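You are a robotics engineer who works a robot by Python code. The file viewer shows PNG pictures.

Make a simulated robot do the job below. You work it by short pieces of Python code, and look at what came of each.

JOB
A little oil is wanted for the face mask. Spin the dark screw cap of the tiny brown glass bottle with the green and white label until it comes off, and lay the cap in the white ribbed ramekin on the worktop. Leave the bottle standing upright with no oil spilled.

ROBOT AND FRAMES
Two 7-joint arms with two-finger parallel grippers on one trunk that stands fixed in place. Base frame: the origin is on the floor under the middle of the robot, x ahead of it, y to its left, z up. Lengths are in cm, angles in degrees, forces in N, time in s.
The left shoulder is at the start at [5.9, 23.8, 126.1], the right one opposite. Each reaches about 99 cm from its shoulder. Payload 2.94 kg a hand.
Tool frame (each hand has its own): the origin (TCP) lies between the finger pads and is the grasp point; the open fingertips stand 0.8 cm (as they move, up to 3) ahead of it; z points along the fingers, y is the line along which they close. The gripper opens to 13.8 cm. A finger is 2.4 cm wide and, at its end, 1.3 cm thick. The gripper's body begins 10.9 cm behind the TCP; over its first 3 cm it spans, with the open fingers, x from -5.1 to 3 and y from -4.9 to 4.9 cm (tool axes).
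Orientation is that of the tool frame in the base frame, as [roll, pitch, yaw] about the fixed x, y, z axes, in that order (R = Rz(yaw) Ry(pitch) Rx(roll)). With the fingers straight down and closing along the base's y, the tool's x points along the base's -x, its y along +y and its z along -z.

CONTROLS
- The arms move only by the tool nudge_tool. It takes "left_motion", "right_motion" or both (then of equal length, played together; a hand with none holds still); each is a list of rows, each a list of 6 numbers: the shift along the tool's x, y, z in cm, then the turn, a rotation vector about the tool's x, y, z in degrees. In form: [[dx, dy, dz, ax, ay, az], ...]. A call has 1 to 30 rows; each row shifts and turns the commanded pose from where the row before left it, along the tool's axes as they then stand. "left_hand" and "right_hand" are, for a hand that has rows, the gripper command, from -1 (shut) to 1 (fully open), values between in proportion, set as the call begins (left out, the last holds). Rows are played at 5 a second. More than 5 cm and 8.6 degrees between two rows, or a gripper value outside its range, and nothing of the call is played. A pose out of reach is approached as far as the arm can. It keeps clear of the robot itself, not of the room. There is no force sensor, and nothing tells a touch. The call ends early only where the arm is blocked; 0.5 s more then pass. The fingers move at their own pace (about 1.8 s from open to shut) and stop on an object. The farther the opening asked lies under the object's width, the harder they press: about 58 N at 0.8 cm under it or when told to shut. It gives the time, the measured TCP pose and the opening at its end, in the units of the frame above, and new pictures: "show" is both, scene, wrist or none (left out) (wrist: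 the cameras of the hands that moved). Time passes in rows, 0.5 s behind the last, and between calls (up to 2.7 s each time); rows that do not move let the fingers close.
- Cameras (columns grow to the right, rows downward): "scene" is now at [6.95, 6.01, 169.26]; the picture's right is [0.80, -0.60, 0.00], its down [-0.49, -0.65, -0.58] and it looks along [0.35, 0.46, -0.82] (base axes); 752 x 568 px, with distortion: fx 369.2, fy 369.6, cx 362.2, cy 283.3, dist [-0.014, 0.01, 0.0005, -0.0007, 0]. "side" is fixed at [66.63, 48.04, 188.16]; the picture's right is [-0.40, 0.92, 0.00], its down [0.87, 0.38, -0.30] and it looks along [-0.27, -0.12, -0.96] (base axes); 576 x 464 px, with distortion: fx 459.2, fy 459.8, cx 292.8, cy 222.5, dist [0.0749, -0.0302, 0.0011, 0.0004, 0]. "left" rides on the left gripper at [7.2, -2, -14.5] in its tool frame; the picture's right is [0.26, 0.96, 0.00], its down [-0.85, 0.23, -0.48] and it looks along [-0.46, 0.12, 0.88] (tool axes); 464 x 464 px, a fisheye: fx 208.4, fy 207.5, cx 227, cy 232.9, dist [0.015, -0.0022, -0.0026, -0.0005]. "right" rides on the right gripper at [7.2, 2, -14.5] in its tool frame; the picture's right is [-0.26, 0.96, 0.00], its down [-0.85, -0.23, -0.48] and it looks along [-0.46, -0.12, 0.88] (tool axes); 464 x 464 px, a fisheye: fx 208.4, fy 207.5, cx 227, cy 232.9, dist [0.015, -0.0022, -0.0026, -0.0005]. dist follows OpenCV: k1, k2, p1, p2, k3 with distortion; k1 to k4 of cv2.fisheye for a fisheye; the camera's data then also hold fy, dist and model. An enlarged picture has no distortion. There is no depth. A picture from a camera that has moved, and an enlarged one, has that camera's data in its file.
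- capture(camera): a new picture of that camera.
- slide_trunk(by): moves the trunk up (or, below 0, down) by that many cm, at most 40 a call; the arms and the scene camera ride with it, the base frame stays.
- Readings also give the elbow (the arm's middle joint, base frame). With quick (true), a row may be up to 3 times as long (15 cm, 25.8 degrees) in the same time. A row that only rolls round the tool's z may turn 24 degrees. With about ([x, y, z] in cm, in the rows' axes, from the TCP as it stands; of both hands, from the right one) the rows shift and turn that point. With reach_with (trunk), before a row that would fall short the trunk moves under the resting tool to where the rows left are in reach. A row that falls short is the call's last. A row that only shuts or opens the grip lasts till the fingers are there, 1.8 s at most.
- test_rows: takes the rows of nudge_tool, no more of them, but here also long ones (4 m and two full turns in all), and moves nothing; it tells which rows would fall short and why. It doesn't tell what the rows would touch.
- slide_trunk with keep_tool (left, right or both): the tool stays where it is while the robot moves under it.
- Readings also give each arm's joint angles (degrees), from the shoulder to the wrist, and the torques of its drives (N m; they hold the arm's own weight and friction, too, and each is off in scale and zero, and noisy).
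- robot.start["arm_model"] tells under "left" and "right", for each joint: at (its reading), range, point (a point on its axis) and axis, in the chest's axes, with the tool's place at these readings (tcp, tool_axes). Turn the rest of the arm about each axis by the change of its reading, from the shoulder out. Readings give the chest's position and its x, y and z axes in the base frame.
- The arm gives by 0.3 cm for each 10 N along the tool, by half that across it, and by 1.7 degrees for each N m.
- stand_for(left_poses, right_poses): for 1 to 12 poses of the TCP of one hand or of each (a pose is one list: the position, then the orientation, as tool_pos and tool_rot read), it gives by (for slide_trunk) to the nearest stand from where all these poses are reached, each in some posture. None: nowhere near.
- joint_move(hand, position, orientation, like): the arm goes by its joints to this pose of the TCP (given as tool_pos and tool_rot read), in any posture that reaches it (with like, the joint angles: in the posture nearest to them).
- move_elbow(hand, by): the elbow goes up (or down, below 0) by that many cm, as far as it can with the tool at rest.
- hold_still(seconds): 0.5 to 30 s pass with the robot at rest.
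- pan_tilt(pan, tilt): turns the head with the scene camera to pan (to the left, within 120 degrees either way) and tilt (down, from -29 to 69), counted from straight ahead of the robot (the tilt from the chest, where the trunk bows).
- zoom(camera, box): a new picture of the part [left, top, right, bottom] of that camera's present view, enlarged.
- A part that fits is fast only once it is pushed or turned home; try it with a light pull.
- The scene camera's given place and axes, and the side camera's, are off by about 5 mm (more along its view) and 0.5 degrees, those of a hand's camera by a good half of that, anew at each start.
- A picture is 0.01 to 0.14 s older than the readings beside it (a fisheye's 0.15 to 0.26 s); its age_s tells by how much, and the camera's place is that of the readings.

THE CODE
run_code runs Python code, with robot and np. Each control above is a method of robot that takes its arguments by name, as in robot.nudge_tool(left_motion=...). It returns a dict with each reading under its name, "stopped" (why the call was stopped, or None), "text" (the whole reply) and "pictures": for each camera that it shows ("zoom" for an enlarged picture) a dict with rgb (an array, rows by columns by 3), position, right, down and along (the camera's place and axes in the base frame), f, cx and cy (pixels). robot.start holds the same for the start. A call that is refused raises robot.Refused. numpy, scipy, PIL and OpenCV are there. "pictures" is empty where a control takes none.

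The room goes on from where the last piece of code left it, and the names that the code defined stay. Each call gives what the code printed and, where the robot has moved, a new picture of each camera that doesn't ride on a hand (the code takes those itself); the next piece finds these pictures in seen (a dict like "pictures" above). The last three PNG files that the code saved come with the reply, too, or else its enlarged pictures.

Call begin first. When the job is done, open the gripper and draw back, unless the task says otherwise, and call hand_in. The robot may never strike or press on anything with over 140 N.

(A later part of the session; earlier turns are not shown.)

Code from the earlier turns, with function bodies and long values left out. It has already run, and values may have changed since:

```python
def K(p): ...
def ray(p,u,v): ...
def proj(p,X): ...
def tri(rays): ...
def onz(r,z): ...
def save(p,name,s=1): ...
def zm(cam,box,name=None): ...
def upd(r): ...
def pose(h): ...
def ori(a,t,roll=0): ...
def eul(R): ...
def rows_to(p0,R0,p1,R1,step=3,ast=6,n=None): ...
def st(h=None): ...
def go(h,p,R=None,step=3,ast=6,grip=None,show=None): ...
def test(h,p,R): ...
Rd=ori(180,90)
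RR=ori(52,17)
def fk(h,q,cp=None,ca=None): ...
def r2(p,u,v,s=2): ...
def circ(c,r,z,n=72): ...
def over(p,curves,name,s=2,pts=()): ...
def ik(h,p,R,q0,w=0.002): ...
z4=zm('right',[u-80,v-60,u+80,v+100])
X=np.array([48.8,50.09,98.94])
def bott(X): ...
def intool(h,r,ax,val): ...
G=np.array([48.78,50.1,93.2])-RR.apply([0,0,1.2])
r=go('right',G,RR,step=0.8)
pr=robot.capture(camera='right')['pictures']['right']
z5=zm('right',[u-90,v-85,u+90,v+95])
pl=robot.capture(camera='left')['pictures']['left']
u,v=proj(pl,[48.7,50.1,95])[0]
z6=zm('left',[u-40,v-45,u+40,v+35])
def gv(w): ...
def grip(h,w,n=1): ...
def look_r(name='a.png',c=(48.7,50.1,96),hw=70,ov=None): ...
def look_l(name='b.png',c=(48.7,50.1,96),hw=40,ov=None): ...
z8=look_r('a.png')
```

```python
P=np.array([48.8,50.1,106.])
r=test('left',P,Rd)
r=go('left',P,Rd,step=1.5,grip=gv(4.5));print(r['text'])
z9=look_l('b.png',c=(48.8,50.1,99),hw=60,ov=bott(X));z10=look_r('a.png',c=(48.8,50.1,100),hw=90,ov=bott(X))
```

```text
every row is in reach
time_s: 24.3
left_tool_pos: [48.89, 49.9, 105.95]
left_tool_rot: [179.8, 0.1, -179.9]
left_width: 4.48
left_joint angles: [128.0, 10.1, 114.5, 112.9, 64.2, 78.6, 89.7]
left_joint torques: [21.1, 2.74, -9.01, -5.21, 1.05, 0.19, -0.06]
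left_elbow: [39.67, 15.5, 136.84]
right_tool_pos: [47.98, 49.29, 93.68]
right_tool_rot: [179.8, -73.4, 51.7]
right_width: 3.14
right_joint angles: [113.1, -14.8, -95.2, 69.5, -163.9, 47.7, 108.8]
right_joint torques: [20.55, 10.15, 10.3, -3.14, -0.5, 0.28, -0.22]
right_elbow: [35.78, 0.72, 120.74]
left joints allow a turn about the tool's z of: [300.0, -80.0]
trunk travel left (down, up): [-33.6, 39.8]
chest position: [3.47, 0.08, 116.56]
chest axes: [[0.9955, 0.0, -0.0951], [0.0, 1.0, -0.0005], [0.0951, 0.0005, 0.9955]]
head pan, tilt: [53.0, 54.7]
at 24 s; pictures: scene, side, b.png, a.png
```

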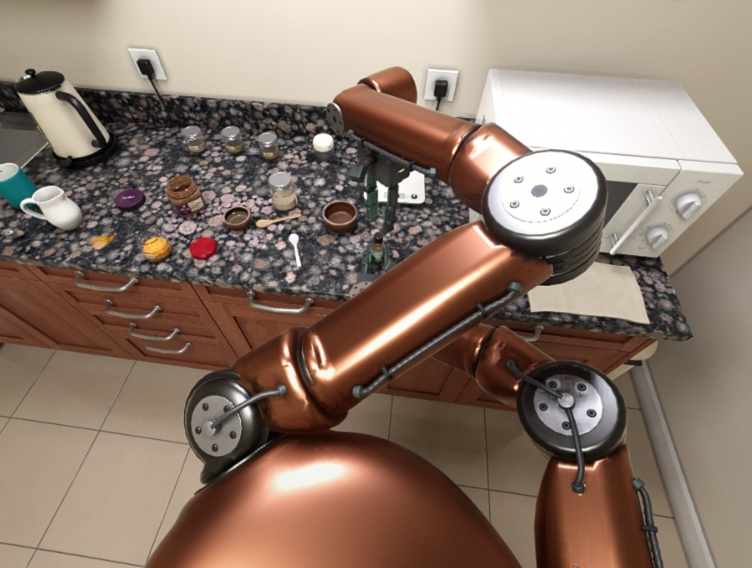

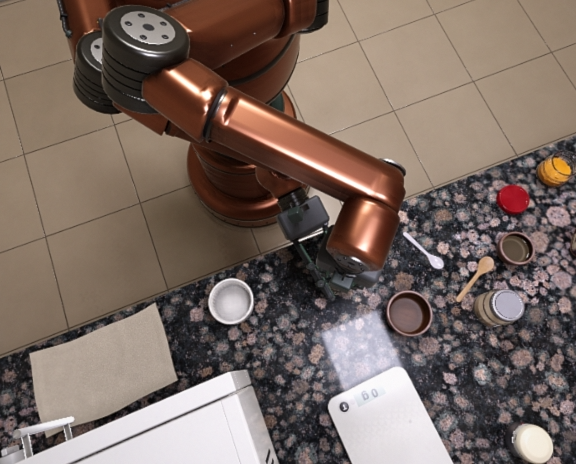

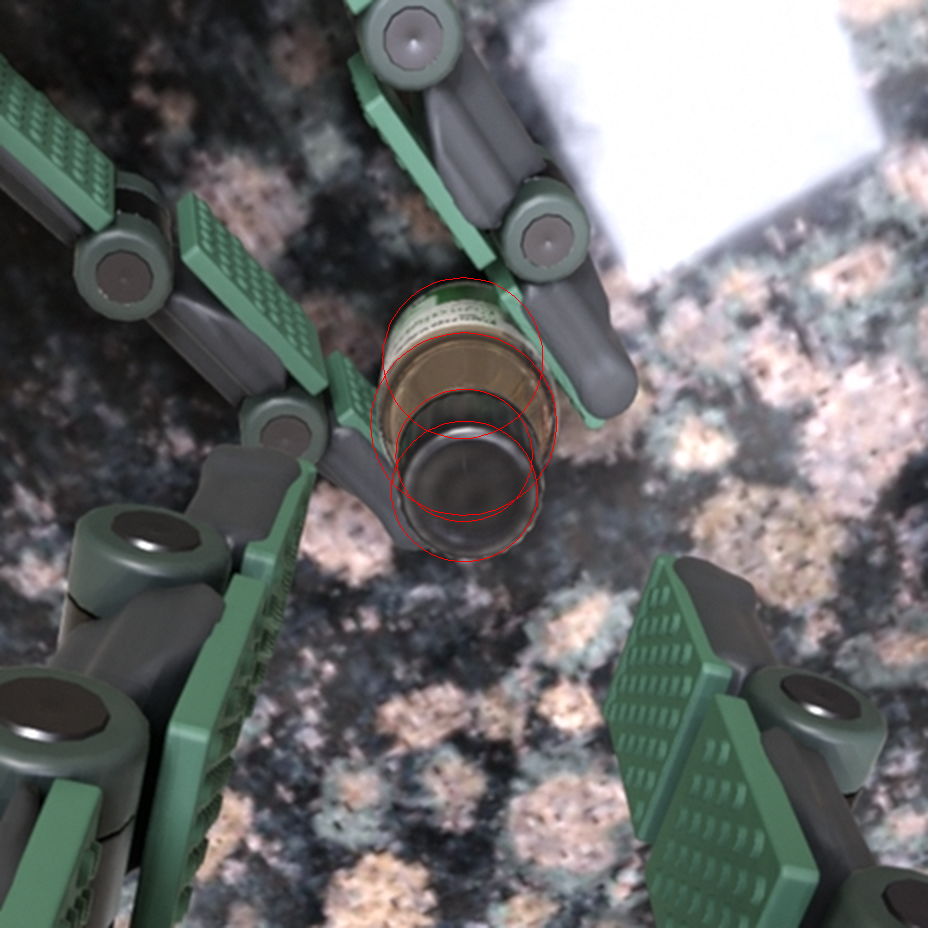

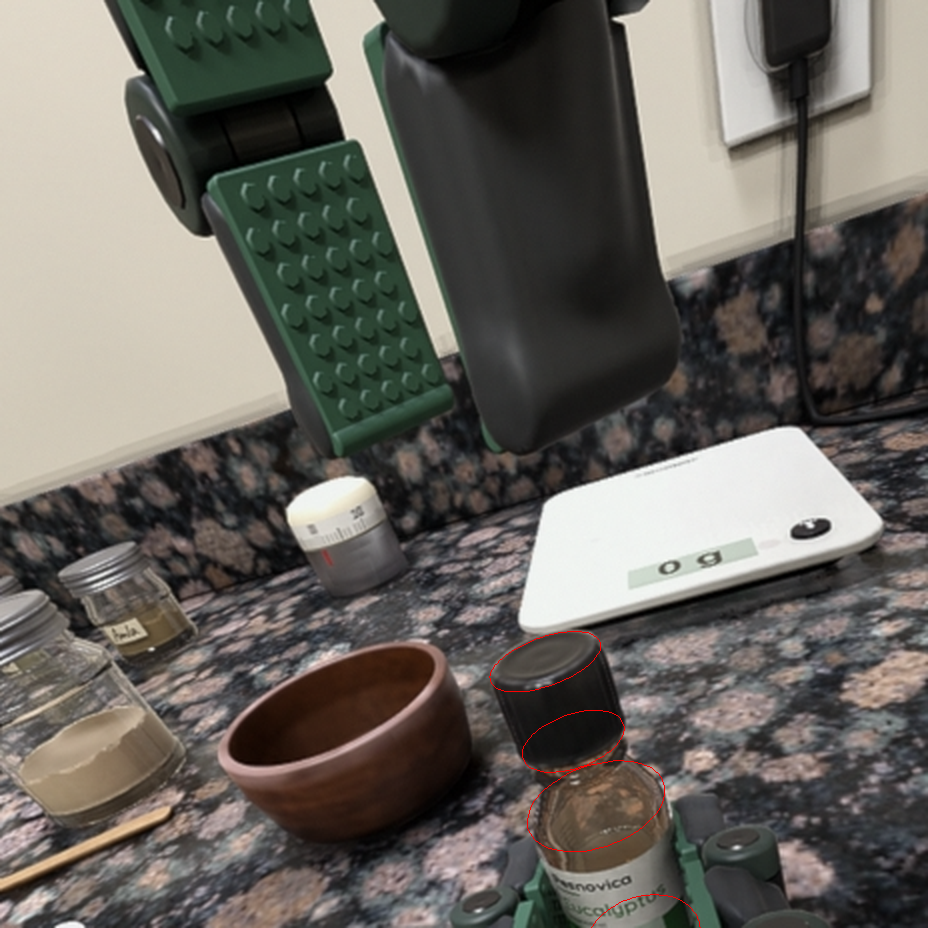

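```python
r=upd(robot.move_elbow(hand='left',by=4));st()
cal=[]
def capshot(name,hw=40):
    pr=robot.capture(camera='left')['pictures']['left']
    u,v=proj(pr,X)[0];z=zm('left',[u-hw,v-hw,u+hw,v+hw]);over(z,[circ(X,1.12,X[2]),circ(X,0.85,X[2])],name,pts=[X]);return z
cal.append((capshot('a.png'),pose('left')))
for nm in('b.png','c.png'):
    r=upd(robot.nudge_tool(left_motion=[[0,0,0,0,0,15]]*6));st()
    cal.append((capshot(nm),pose('left')))
print(r['text'])
```

```text
left [48.85, 49.92, 105.97] [179.8, 0.1, -179.8] w 4.48 q [134.8, 14.8, 121.3, 112.0, 57.8, 70.7, 94.1] elb [37.28, 17.34, 141.38] tq [19.88, 1.3, -7.77, -6.09, 0.98, 0.16, -0.01]
right [47.97, 49.29, 93.68] [179.8, -73.4, 51.7] w 3.14 q [113.1, -14.7, -95.2, 69.6, -163.9, 47.7, 108.8] elb [35.78, 0.72, 120.74] tq [20.69, 10.6, 10.34, -2.83, -0.41, 0.23, -0.22]
left [48.88, 49.98, 106.07] [179.9, -0.1, 90.0] w 4.48 q [146.9, 27.7, 133.7, 109.0, 39.9, 57.2, 17.7] elb [31.47, 23.7, 148.59] tq [18.57, -2.07, -4.79, -7.96, 0.85, 0.26, -0.1]
right [47.97, 49.29, 93.68] [179.9, -73.4, 51.7] w 3.14 q [113.1, -14.7, -95.2, 69.6, -163.8, 47.7, 108.8] elb [35.78, 0.72, 120.74] tq [20.1, 10.33, 10.31, -3.47, -0.53, 0.25, -0.26]
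left [48.87, 49.95, 106.07] [179.8, -0.2, 0.0] w 4.41 q [147.7, 29.0, 134.8, 108.7, 38.2, 56.2, -71.1] elb [30.86, 24.47, 149.23] tq [18.5, -2.25, -4.07, -8.14, 0.89, 0.06, -0.08]
right [47.97, 49.29, 93.68] [179.8, -73.4, 51.7] w 3.14 q [113.0, -14.8, -95.3, 69.5, -163.9, 47.7, 108.9] elb [35.78, 0.72, 120.74] tq [20.65, 10.6, 10.23, -2.99, -0.54, 0.2, -0.23]
time_s: 28.7
left_tool_pos: [48.87, 49.95, 106.07]
left_tool_rot: [179.8, -0.2, 0.0]
left_width: 4.41
left_joint angles: [147.7, 29.0, 134.8, 108.7, 38.2, 56.2, -71.1]
left_joint torques: [18.5, -2.25, -4.07, -8.14, 0.89, 0.06, -0.08]
left_elbow: [30.86, 24.47, 149.23]
right_tool_pos: [47.97, 49.29, 93.68]
right_tool_rot: [179.8, -73.4, 51.7]
right_width: 3.14
right_joint angles: [113.0, -14.8, -95.3, 69.5, -163.9, 47.7, 108.9]
right_joint torques: [20.65, 10.6, 10.23, -2.99, -0.54, 0.2, -0.23]
right_elbow: [35.78, 0.72, 120.74]
left joints allow a turn about the tool's z of: [120.0, -260.0]
trunk travel left (down, up): [-33.6, 39.8]
chest position: [3.47, 0.15, 116.48]
chest axes: [[0.9955, -0.0001, -0.0945], [0.0, 1.0, -0.0005], [0.0945, 0.0005, 0.9955]]
head pan, tilt: [53.0, 54.7]
at 29 s; pictures: scene, side, a.png, b.png, c.png
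```

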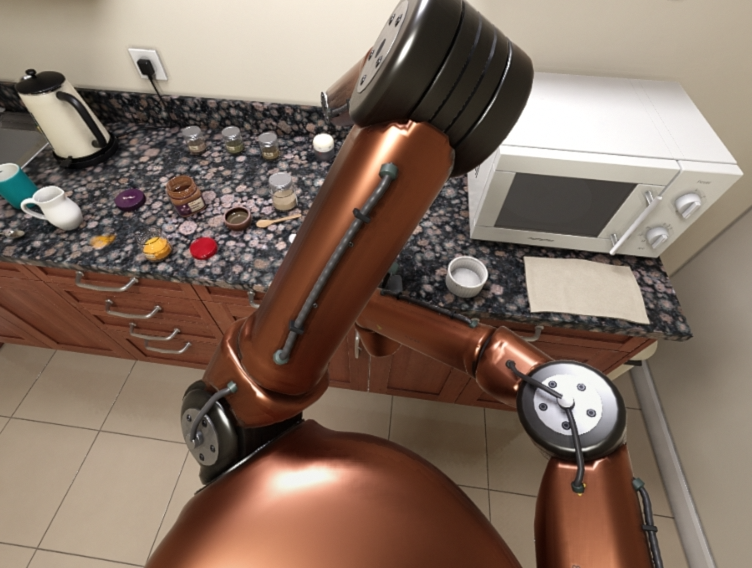

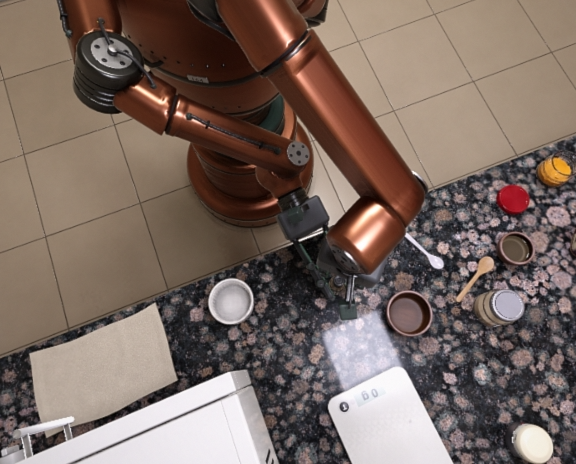

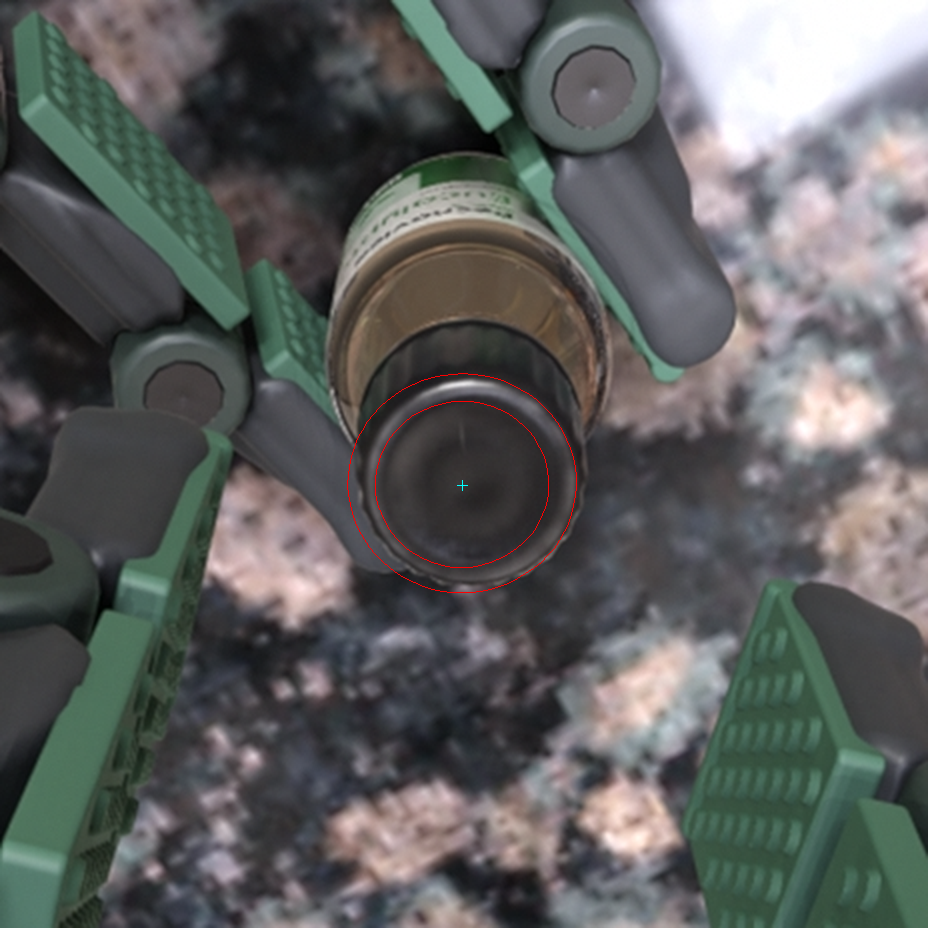

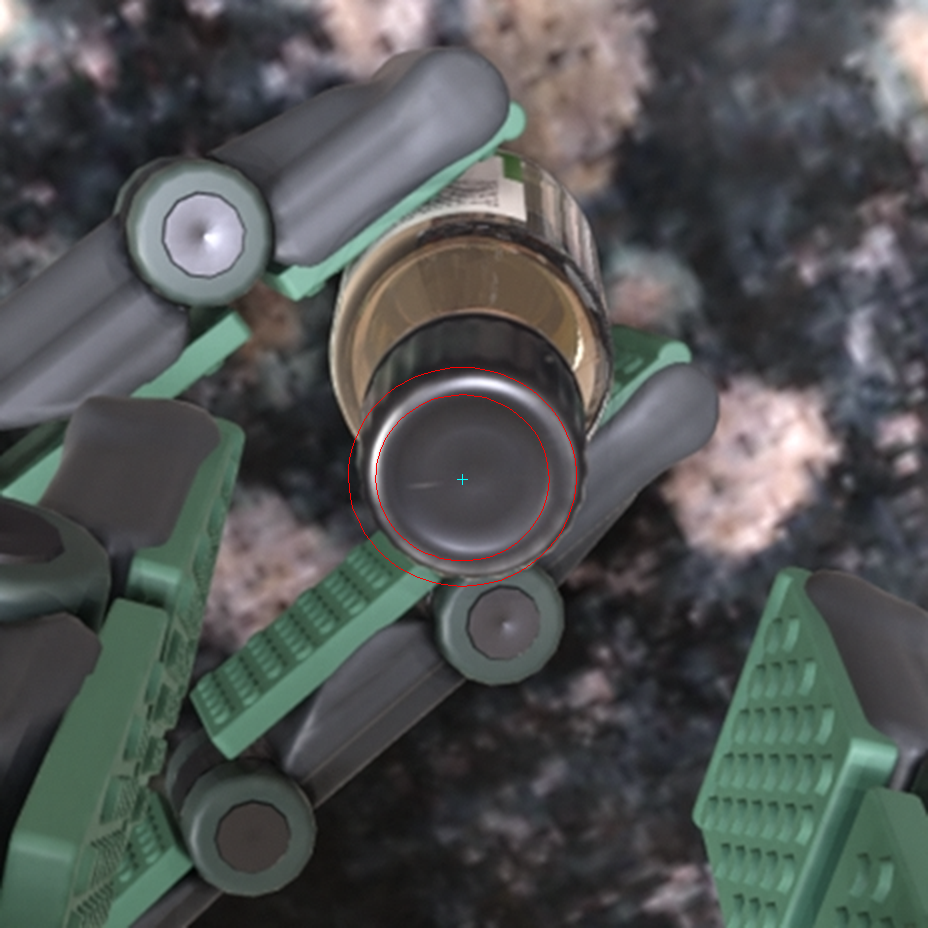

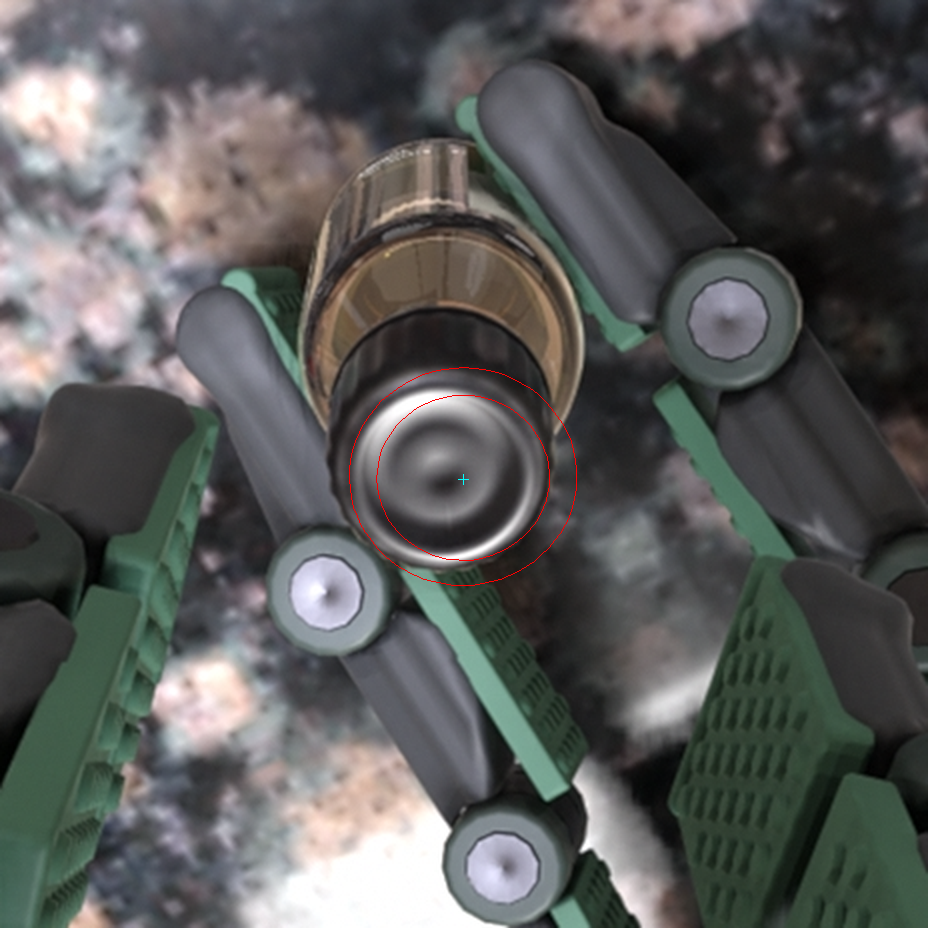

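```python
obs=[(471,480),(471,475),(443,470)]
A=[];b=[]
for (z,(p,R)),o in zip(cal,obs):
    x=onz(r2(z,*o),98.94);M=R.as_matrix()[:2,:2];print(x)
    A.append(np.c_[np.eye(2),M]);b.append(x[:2])
s=np.linalg.lstsq(np.vstack(A),np.concatenate(b),rcond=None)[0];print('cap',s[:2],'cam bias',s[2:],np.vstack(A)@s-np.concatenate(b))
C=np.r_[s[:2],98.94];cb=s[2:]
r=go('left',[C[0],C[1],102.6],ori(0,90),step=0.8,grip=gv(3.6));st()
z10=look_r('a.png',c=(48.8,50.1,99),hw=60,ov=bott(X));z9=look_l('b.png',c=C,hw=50)
```

```text
[48.72 50.16 98.94]
[48.87 50.15 98.94]
[48.84 50.31 98.94]
cap [48.82 50.2 ] cam bias [ 0.02 -0.03] [ 0.08  0.01 -0.08  0.07  0.01 -0.08]
left [48.81, 50.43, 102.58] [-179.5, 0.0, -0.1] w 3.62 q [145.3, 30.2, 137.5, 110.5, 40.2, 51.1, -72.5] elb [32.24, 25.42, 148.05] tq [18.06, -2.01, -3.75, -7.14, 0.93, 0.04, -0.1]
right [47.97, 49.29, 93.68] [179.8, -73.4, 51.7] w 3.14 q [113.0, -14.8, -95.3, 69.5, -163.9, 47.7, 108.9] elb [35.78, 0.72, 120.74] tq [20.65, 10.18, 10.3, -3.39, -0.54, 0.21, -0.26]
at 30 s; pictures: scene, side, a.png, b.png
```

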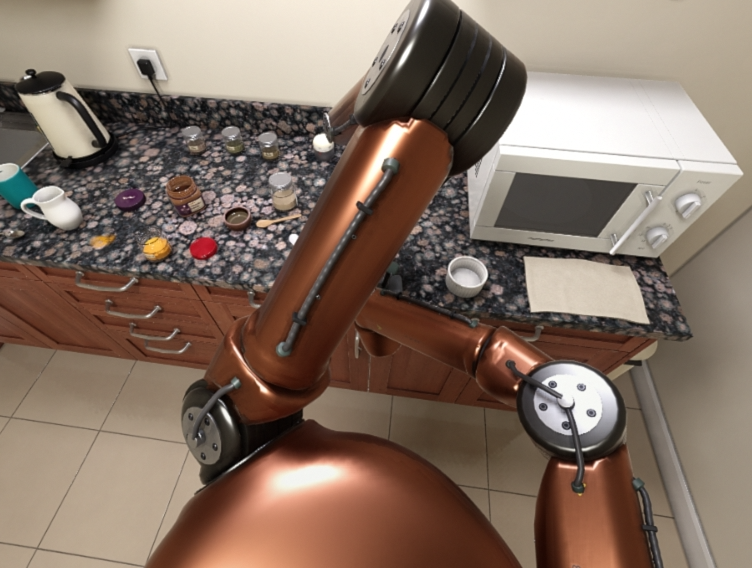

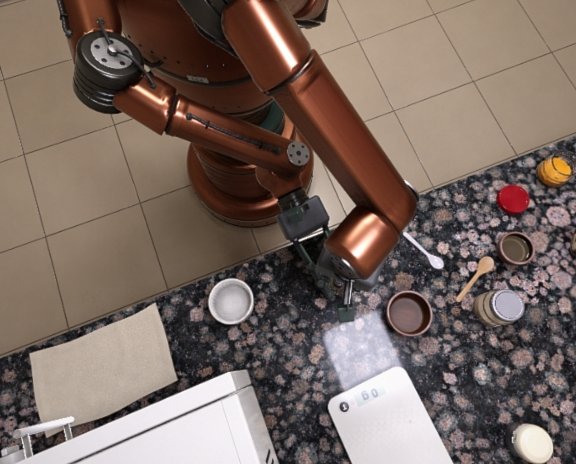

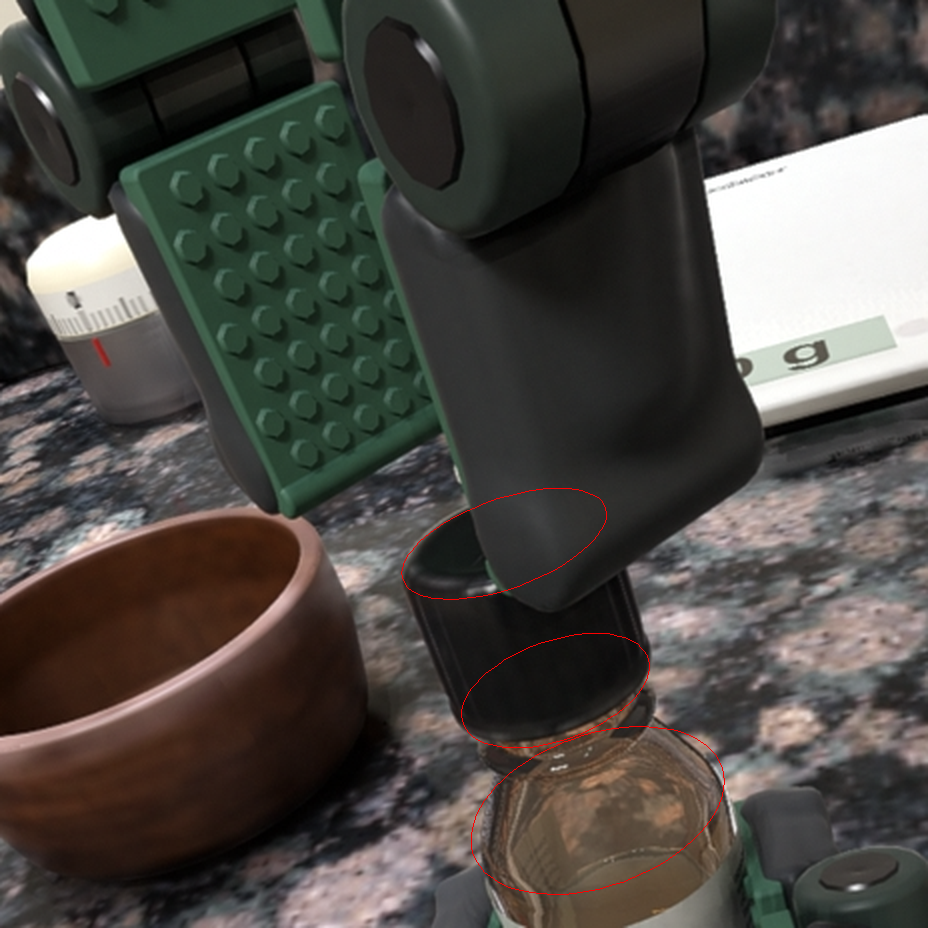

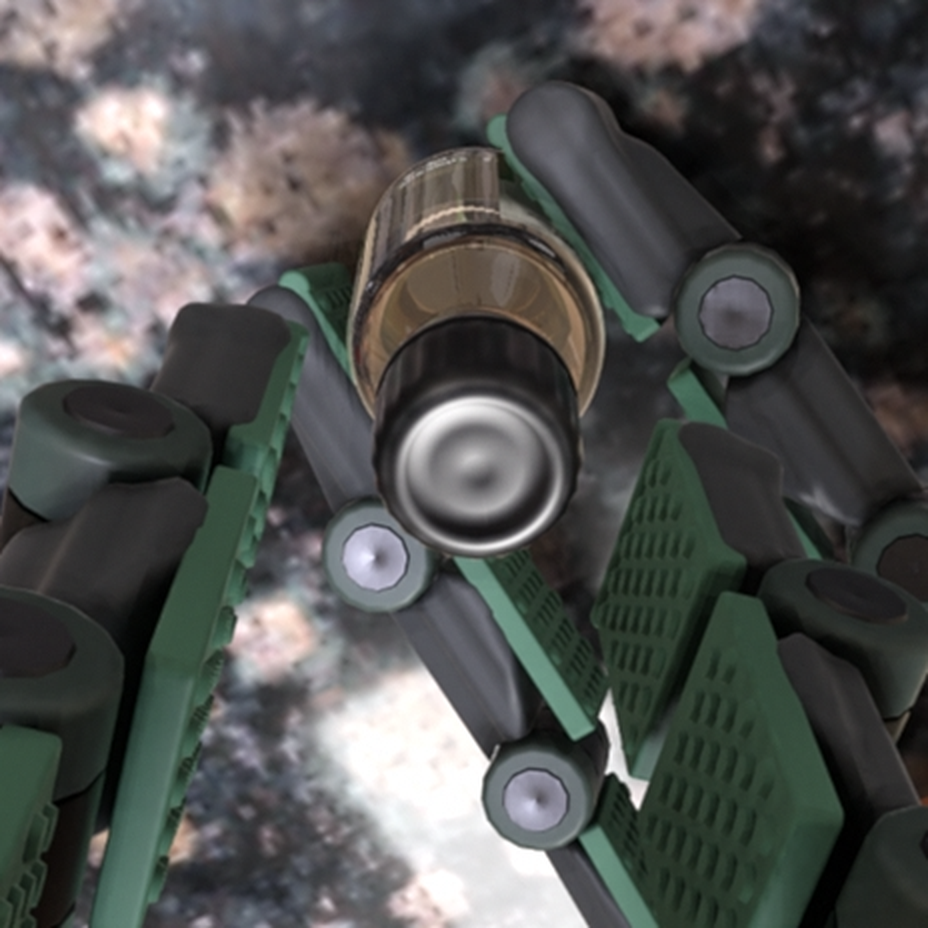

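```python
print(intool('left',r2(z10,290,515),1,-1.8),intool('left',r2(z10,492,585),1,1.8),intool('left',r2(z10,126,172),1,-1.95))
print(onz(r2(z9,478,466),98.94))
r=go('left',[C[0],C[1],101.4],ori(0,90),step=0.5);st('left')
r=go('left',[C[0],C[1],100.1],ori(0,90),step=0.5);st('left')
z10=look_r('a.png',c=(48.8,50.1,98),hw=60,ov=bott(X));z9=look_l('b.png',c=C,hw=50)
```

```text
[-1.19 -1.8   3.14] [-1.09  1.8   3.23] [-1.18 -1.95 -0.17]
[49.03 50.05 98.94]
left [48.97, 50.11, 101.51] [179.7, 0.0, 0.4] w 3.63 q [144.6, 30.9, 138.6, 111.0, 41.1, 50.1, -72.7] elb [32.38, 26.11, 147.41] tq [18.18, -2.66, -4.11, -7.16, 0.93, 0.06, -0.09]
left [48.65, 50.13, 100.01] [179.7, 0.1, -0.1] w 3.64 q [143.8, 31.8, 139.7, 111.8, 41.7, 48.0, -73.9] elb [32.97, 26.33, 147.28] tq [18.13, -2.23, -3.8, -6.93, 0.9, 0.04, 0.0]
at 32 s; pictures: scene, side, a.png, b.png
```

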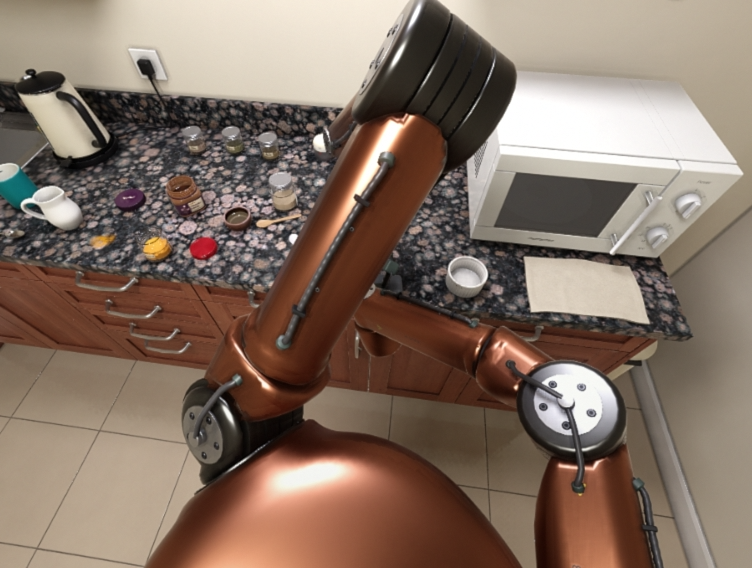

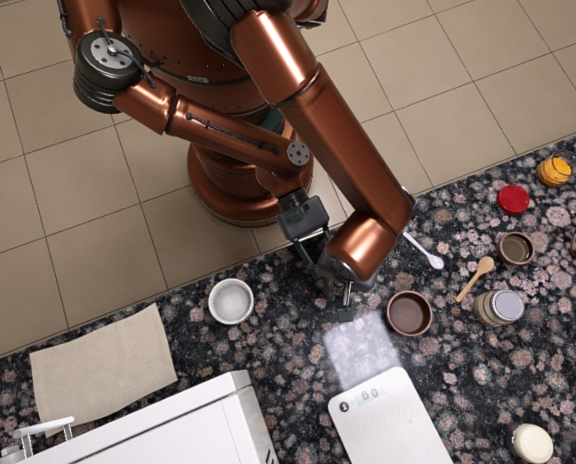

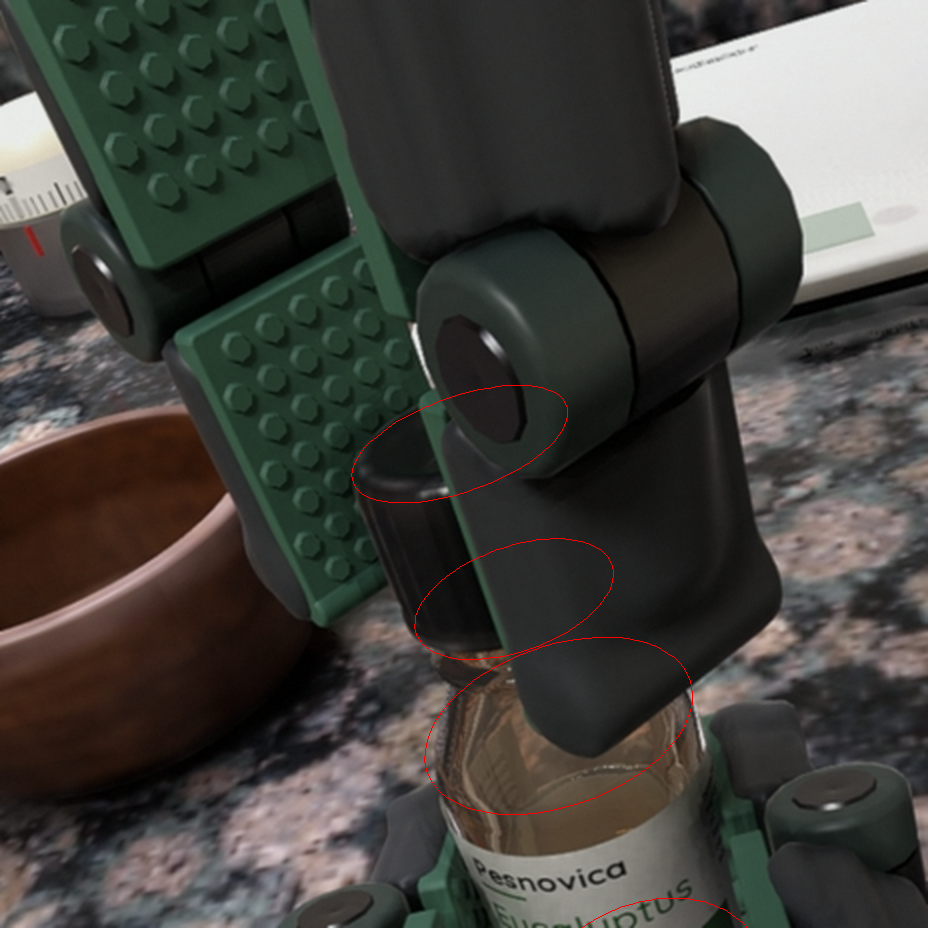

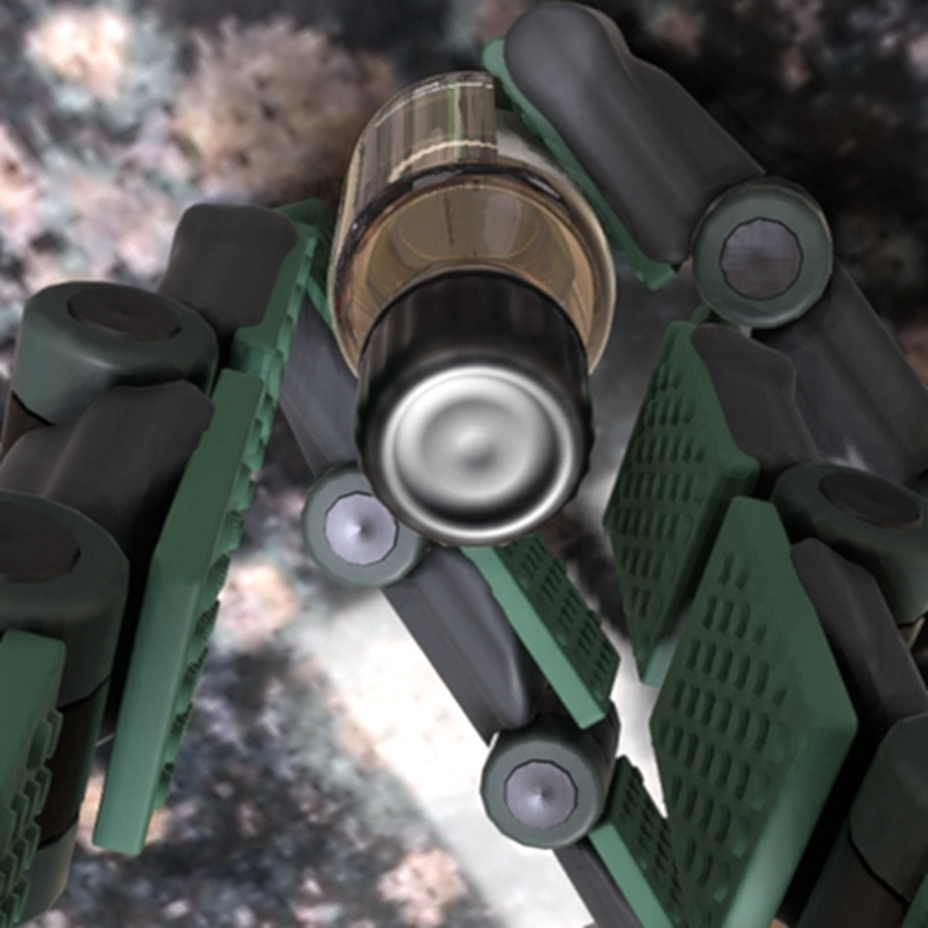

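```python
print('cap (left cam)',onz(r2(z9,476,453),98.94))
print('tips',intool('left',r2(z10,322,622),1,-1.8),intool('left',r2(z10,178,338),1,-1.95))
Xc,e=tri([r2(z9,476,453),r2(z8,420,283)]);print(Xc,e)
def rel(h,dw,rz=0,n=1,grip=None):
    p,R=pose(h);d=R.inv().apply(np.array(dw,float))/n
    kw={h+'_motion':[list(d)+[0,0,0]]*n}
    if grip is not None: kw[h+'_hand']=gv(grip)
    return upd(robot.nudge_tool(**kw))
rel('left',[0.15,0.03,0.55],grip=2.9);st('left')
z10=look_r('a.png',c=(48.8,50.1,98),hw=50);z9=look_l('b.png',c=C,hw=45)
```

```text
cap (left cam) [49.05 50.19 98.94]
tips [-1.26 -1.8   2.85] [-1.29 -1.95 -0.4 ]
[49.03 50.18 98.89] [0.006807868871508151, 0.006807868871509922]
left [48.8, 50.13, 100.55] [-179.9, -0.2, -0.1] w 2.93 q [144.3, 31.4, 139.4, 111.7, 41.6, 48.2, -73.7] elb [32.72, 26.31, 147.31] tq [18.61, -3.05, -4.11, -7.42, 0.84, 0.16, -0.05]
at 33 s; pictures: scene, side, a.png, b.png
```

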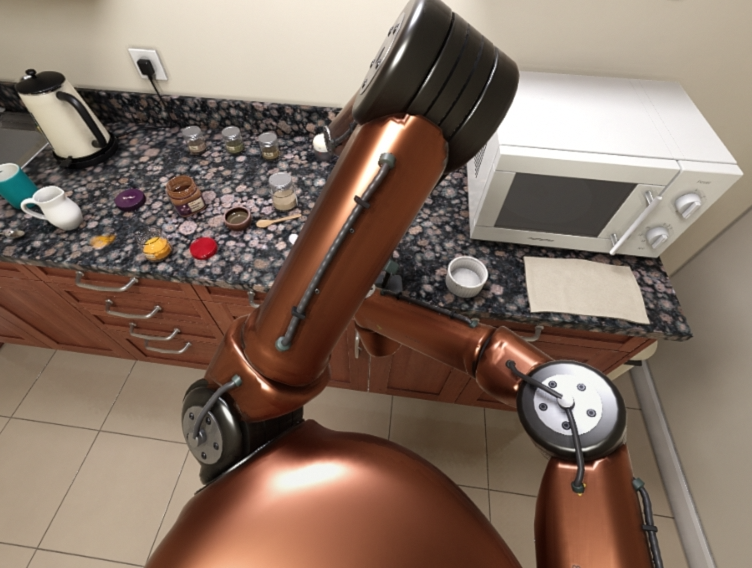

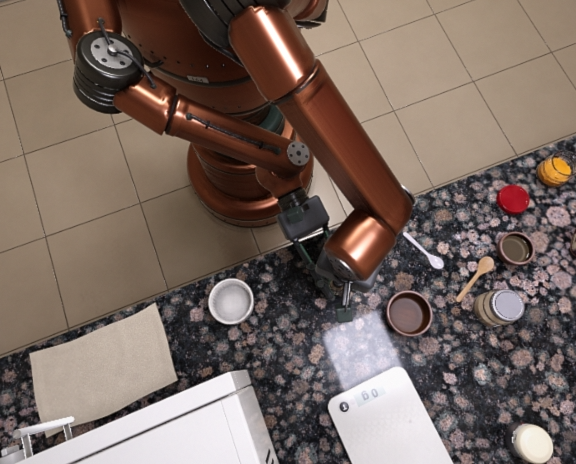

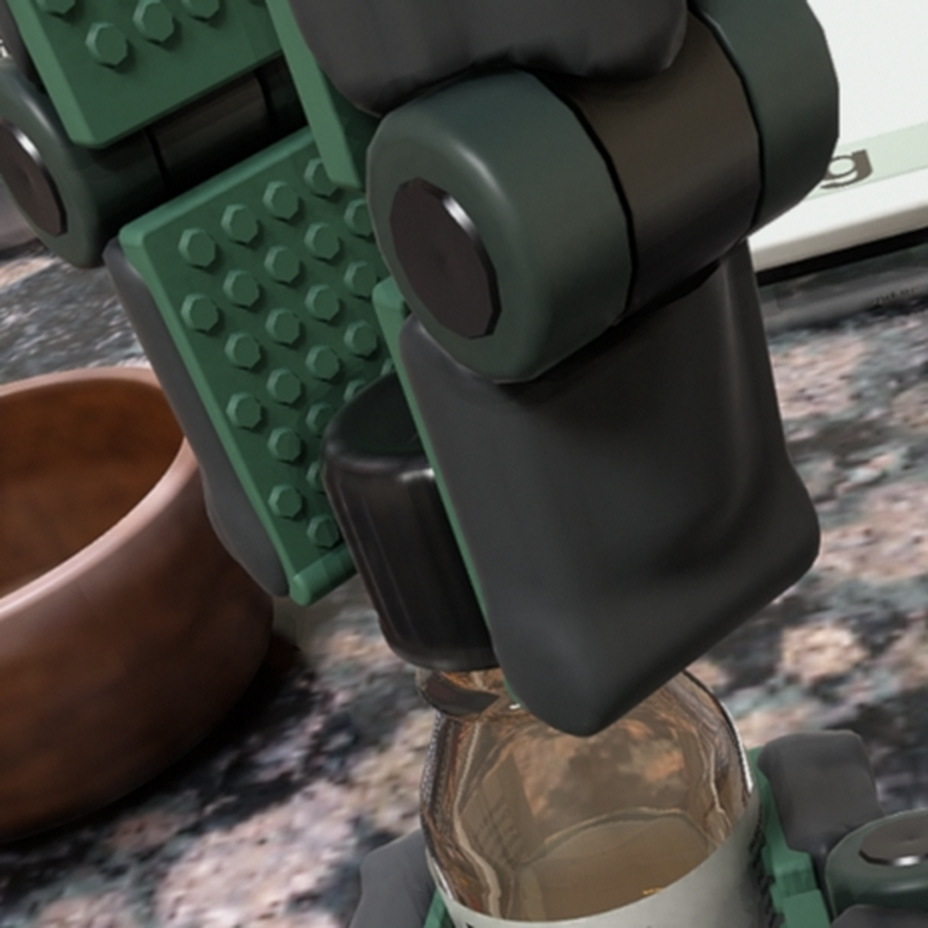

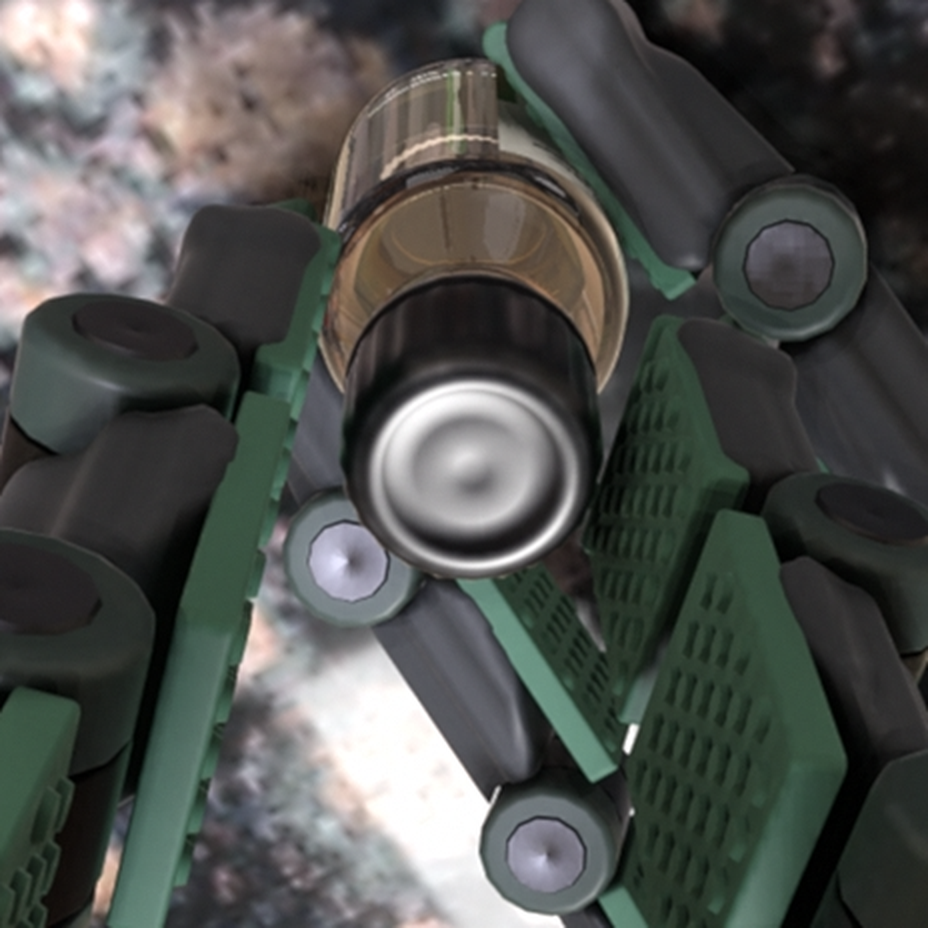

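```python
for zz in(2.7,2.9,3.1): print(zz,[intool('left',r2(z9,*o),2,zz) for o in[(335,230),(658,318),(584,545)]])
print('cap',intool('left',r2(z9,472,476),2,100.55-98.94),onz(r2(z9,472,476),98.94))
print('tips',intool('left',r2(z10,303,603),1,-1.46),intool('left',r2(z10,510,692),1,1.46))
pL,RL=pose('left')
over(z9,[circ(pL,1.12,98.94),circ(pL,1.15,97.2)],'b.png',pts=[pL+RL.apply([0,0,z]) for z in(1.6,2.9)])
over(z10,[circ(pL,1.12,98.94),circ(pL,1.15,97.2)],'a.png',pts=[pL+RL.apply([x,y,2.9]) for x in(-1.2,1.2) for y in(-1.46,1.46)])
```

```text
2.7 [array([ 1.43, -1.59,  2.7 ]), array([1.39, 1.36, 2.7 ]), array([-0.94,  1.37,  2.7 ])]
2.9 [array([ 1.36, -1.59,  2.9 ]), array([1.32, 1.4 , 2.9 ]), array([-1.04,  1.41,  2.9 ])]
3.1 [array([ 1.29, -1.58,  3.1 ]), array([1.25, 1.44, 3.1 ]), array([-1.13,  1.45,  3.1 ])]
cap [-0.04  0.03  1.61] [48.77 50.1  98.94]
tips [-1.23 -1.46  3.12] [-1.14  1.46  3.15]
at 33 s; pictures: b.png, a.png
```

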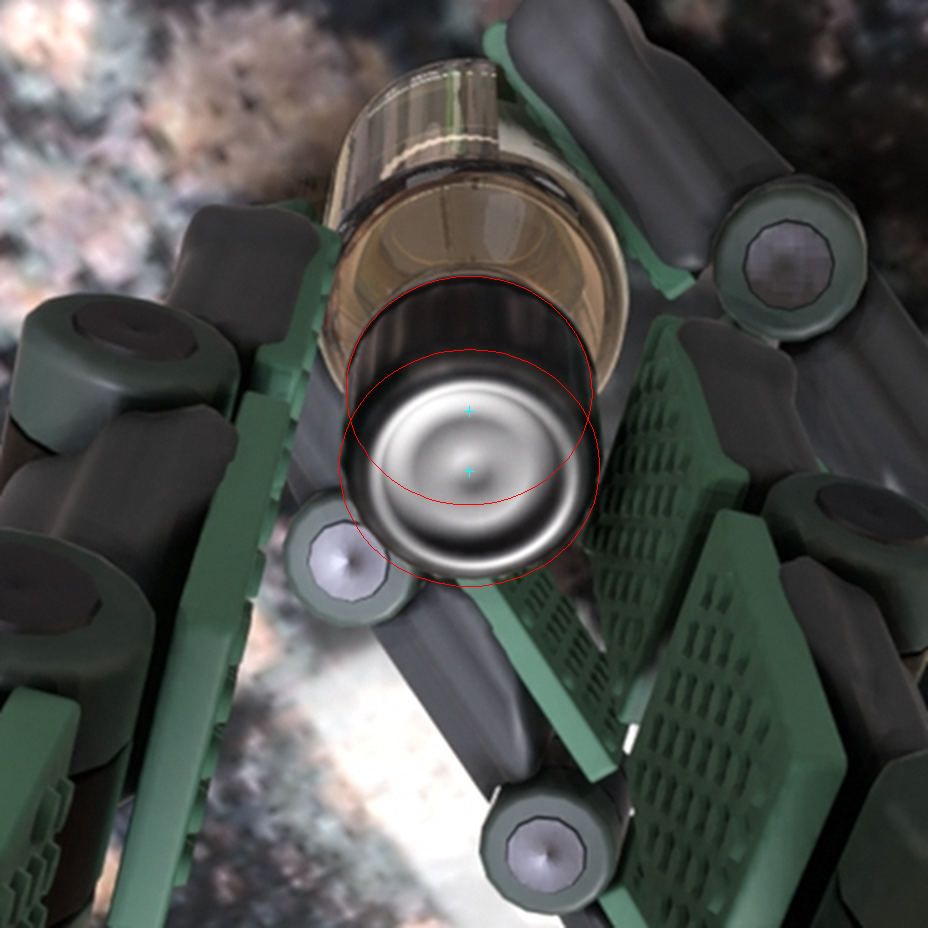

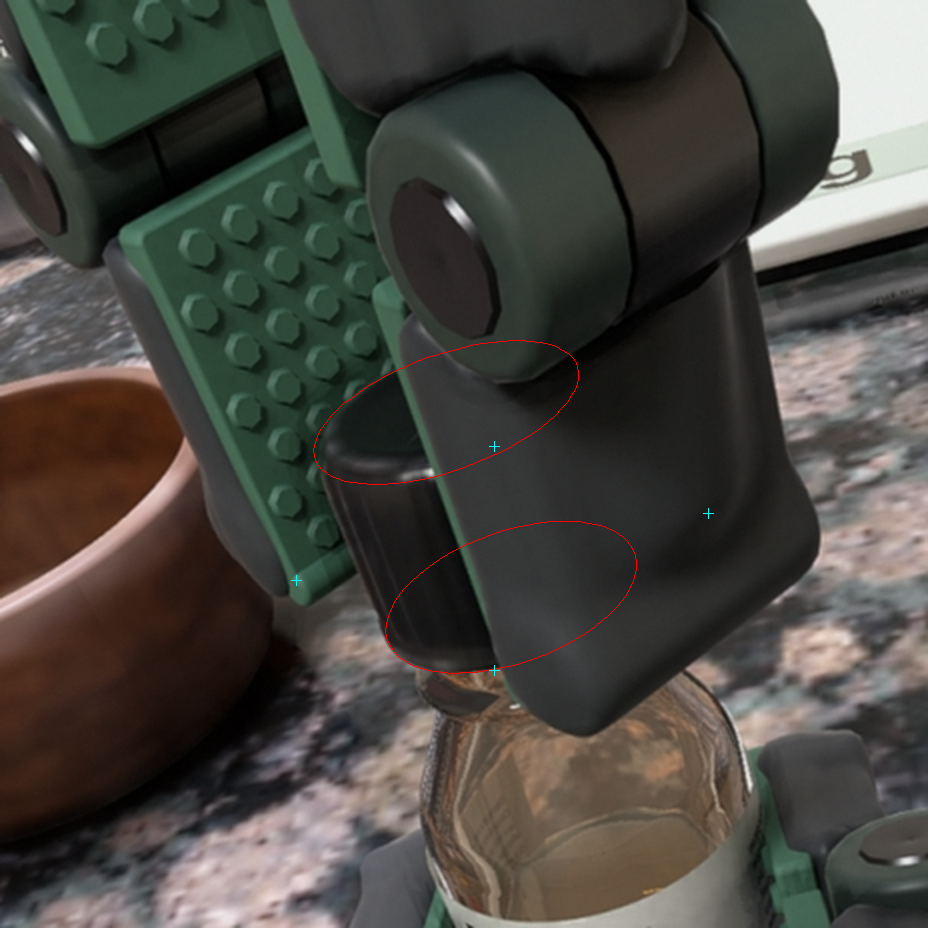

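```python
grip('left',2.3);st('left')
grip('left',1.3);st()
za0=look_r('a.png',c=(48.8,50.1,96),hw=65)
def turn(deg,per=8,pitch=0.28):
    n=int(np.ceil(abs(deg)/per));d=deg/n
    rows=[[0,0,-pitch*d/360,0,0,-d]]*n
    for i in range(0,n,30):
        r=upd(robot.nudge_tool(left_motion=rows[i:i+30]))
        if r['stopped']: print(r['text']);break
    return r
r=turn(40,per=5);st()
za1=look_r('b.png',c=(48.8,50.1,96),hw=65);zl1=look_l('c.png',c=C,hw=45)
```

```text
left [48.79, 50.08, 100.53] [180.0, -0.2, -0.1] w 2.35 q [144.3, 31.4, 139.5, 111.8, 41.6, 48.2, -73.7] elb [32.72, 26.31, 147.31] tq [18.48, -1.86, -4.4, -6.82, 0.76, -0.03, -0.06]
left [48.8, 50.11, 100.53] [179.9, -0.3, -0.2] w 2.35 q [144.2, 31.5, 139.4, 111.6, 41.6, 48.4, -73.7] elb [32.69, 26.02, 147.52] tq [18.65, -2.23, -4.93, -8.47, 1.02, -0.33, -0.02]
right [47.97, 49.31, 93.68] [179.7, -73.2, 52.0] w 3.14 q [113.1, -14.8, -95.3, 69.4, -163.7, 47.6, 108.7] elb [35.68, 0.8, 120.96] tq [20.54, 10.27, 10.11, -3.52, -0.49, 0.34, -0.19]
left [48.78, 50.11, 100.57] [180.0, -0.1, 39.9] w 2.35 q [139.2, 24.1, 134.3, 113.3, 52.2, 54.7, -41.5] elb [35.54, 22.48, 144.56] tq [18.75, -1.08, -5.89, -5.96, 0.92, 0.32, -0.01]
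right [47.95, 49.3, 93.68] [-180.0, -73.3, 51.6] w 3.14 q [112.9, -14.8, -95.3, 69.5, -164.0, 47.6, 108.9] elb [35.64, 0.87, 120.7] tq [20.12, 10.0, 10.32, -3.32, -0.61, 0.4, -0.14]
at 37 s; pictures: scene, side, a.png, b.png, c.png
```

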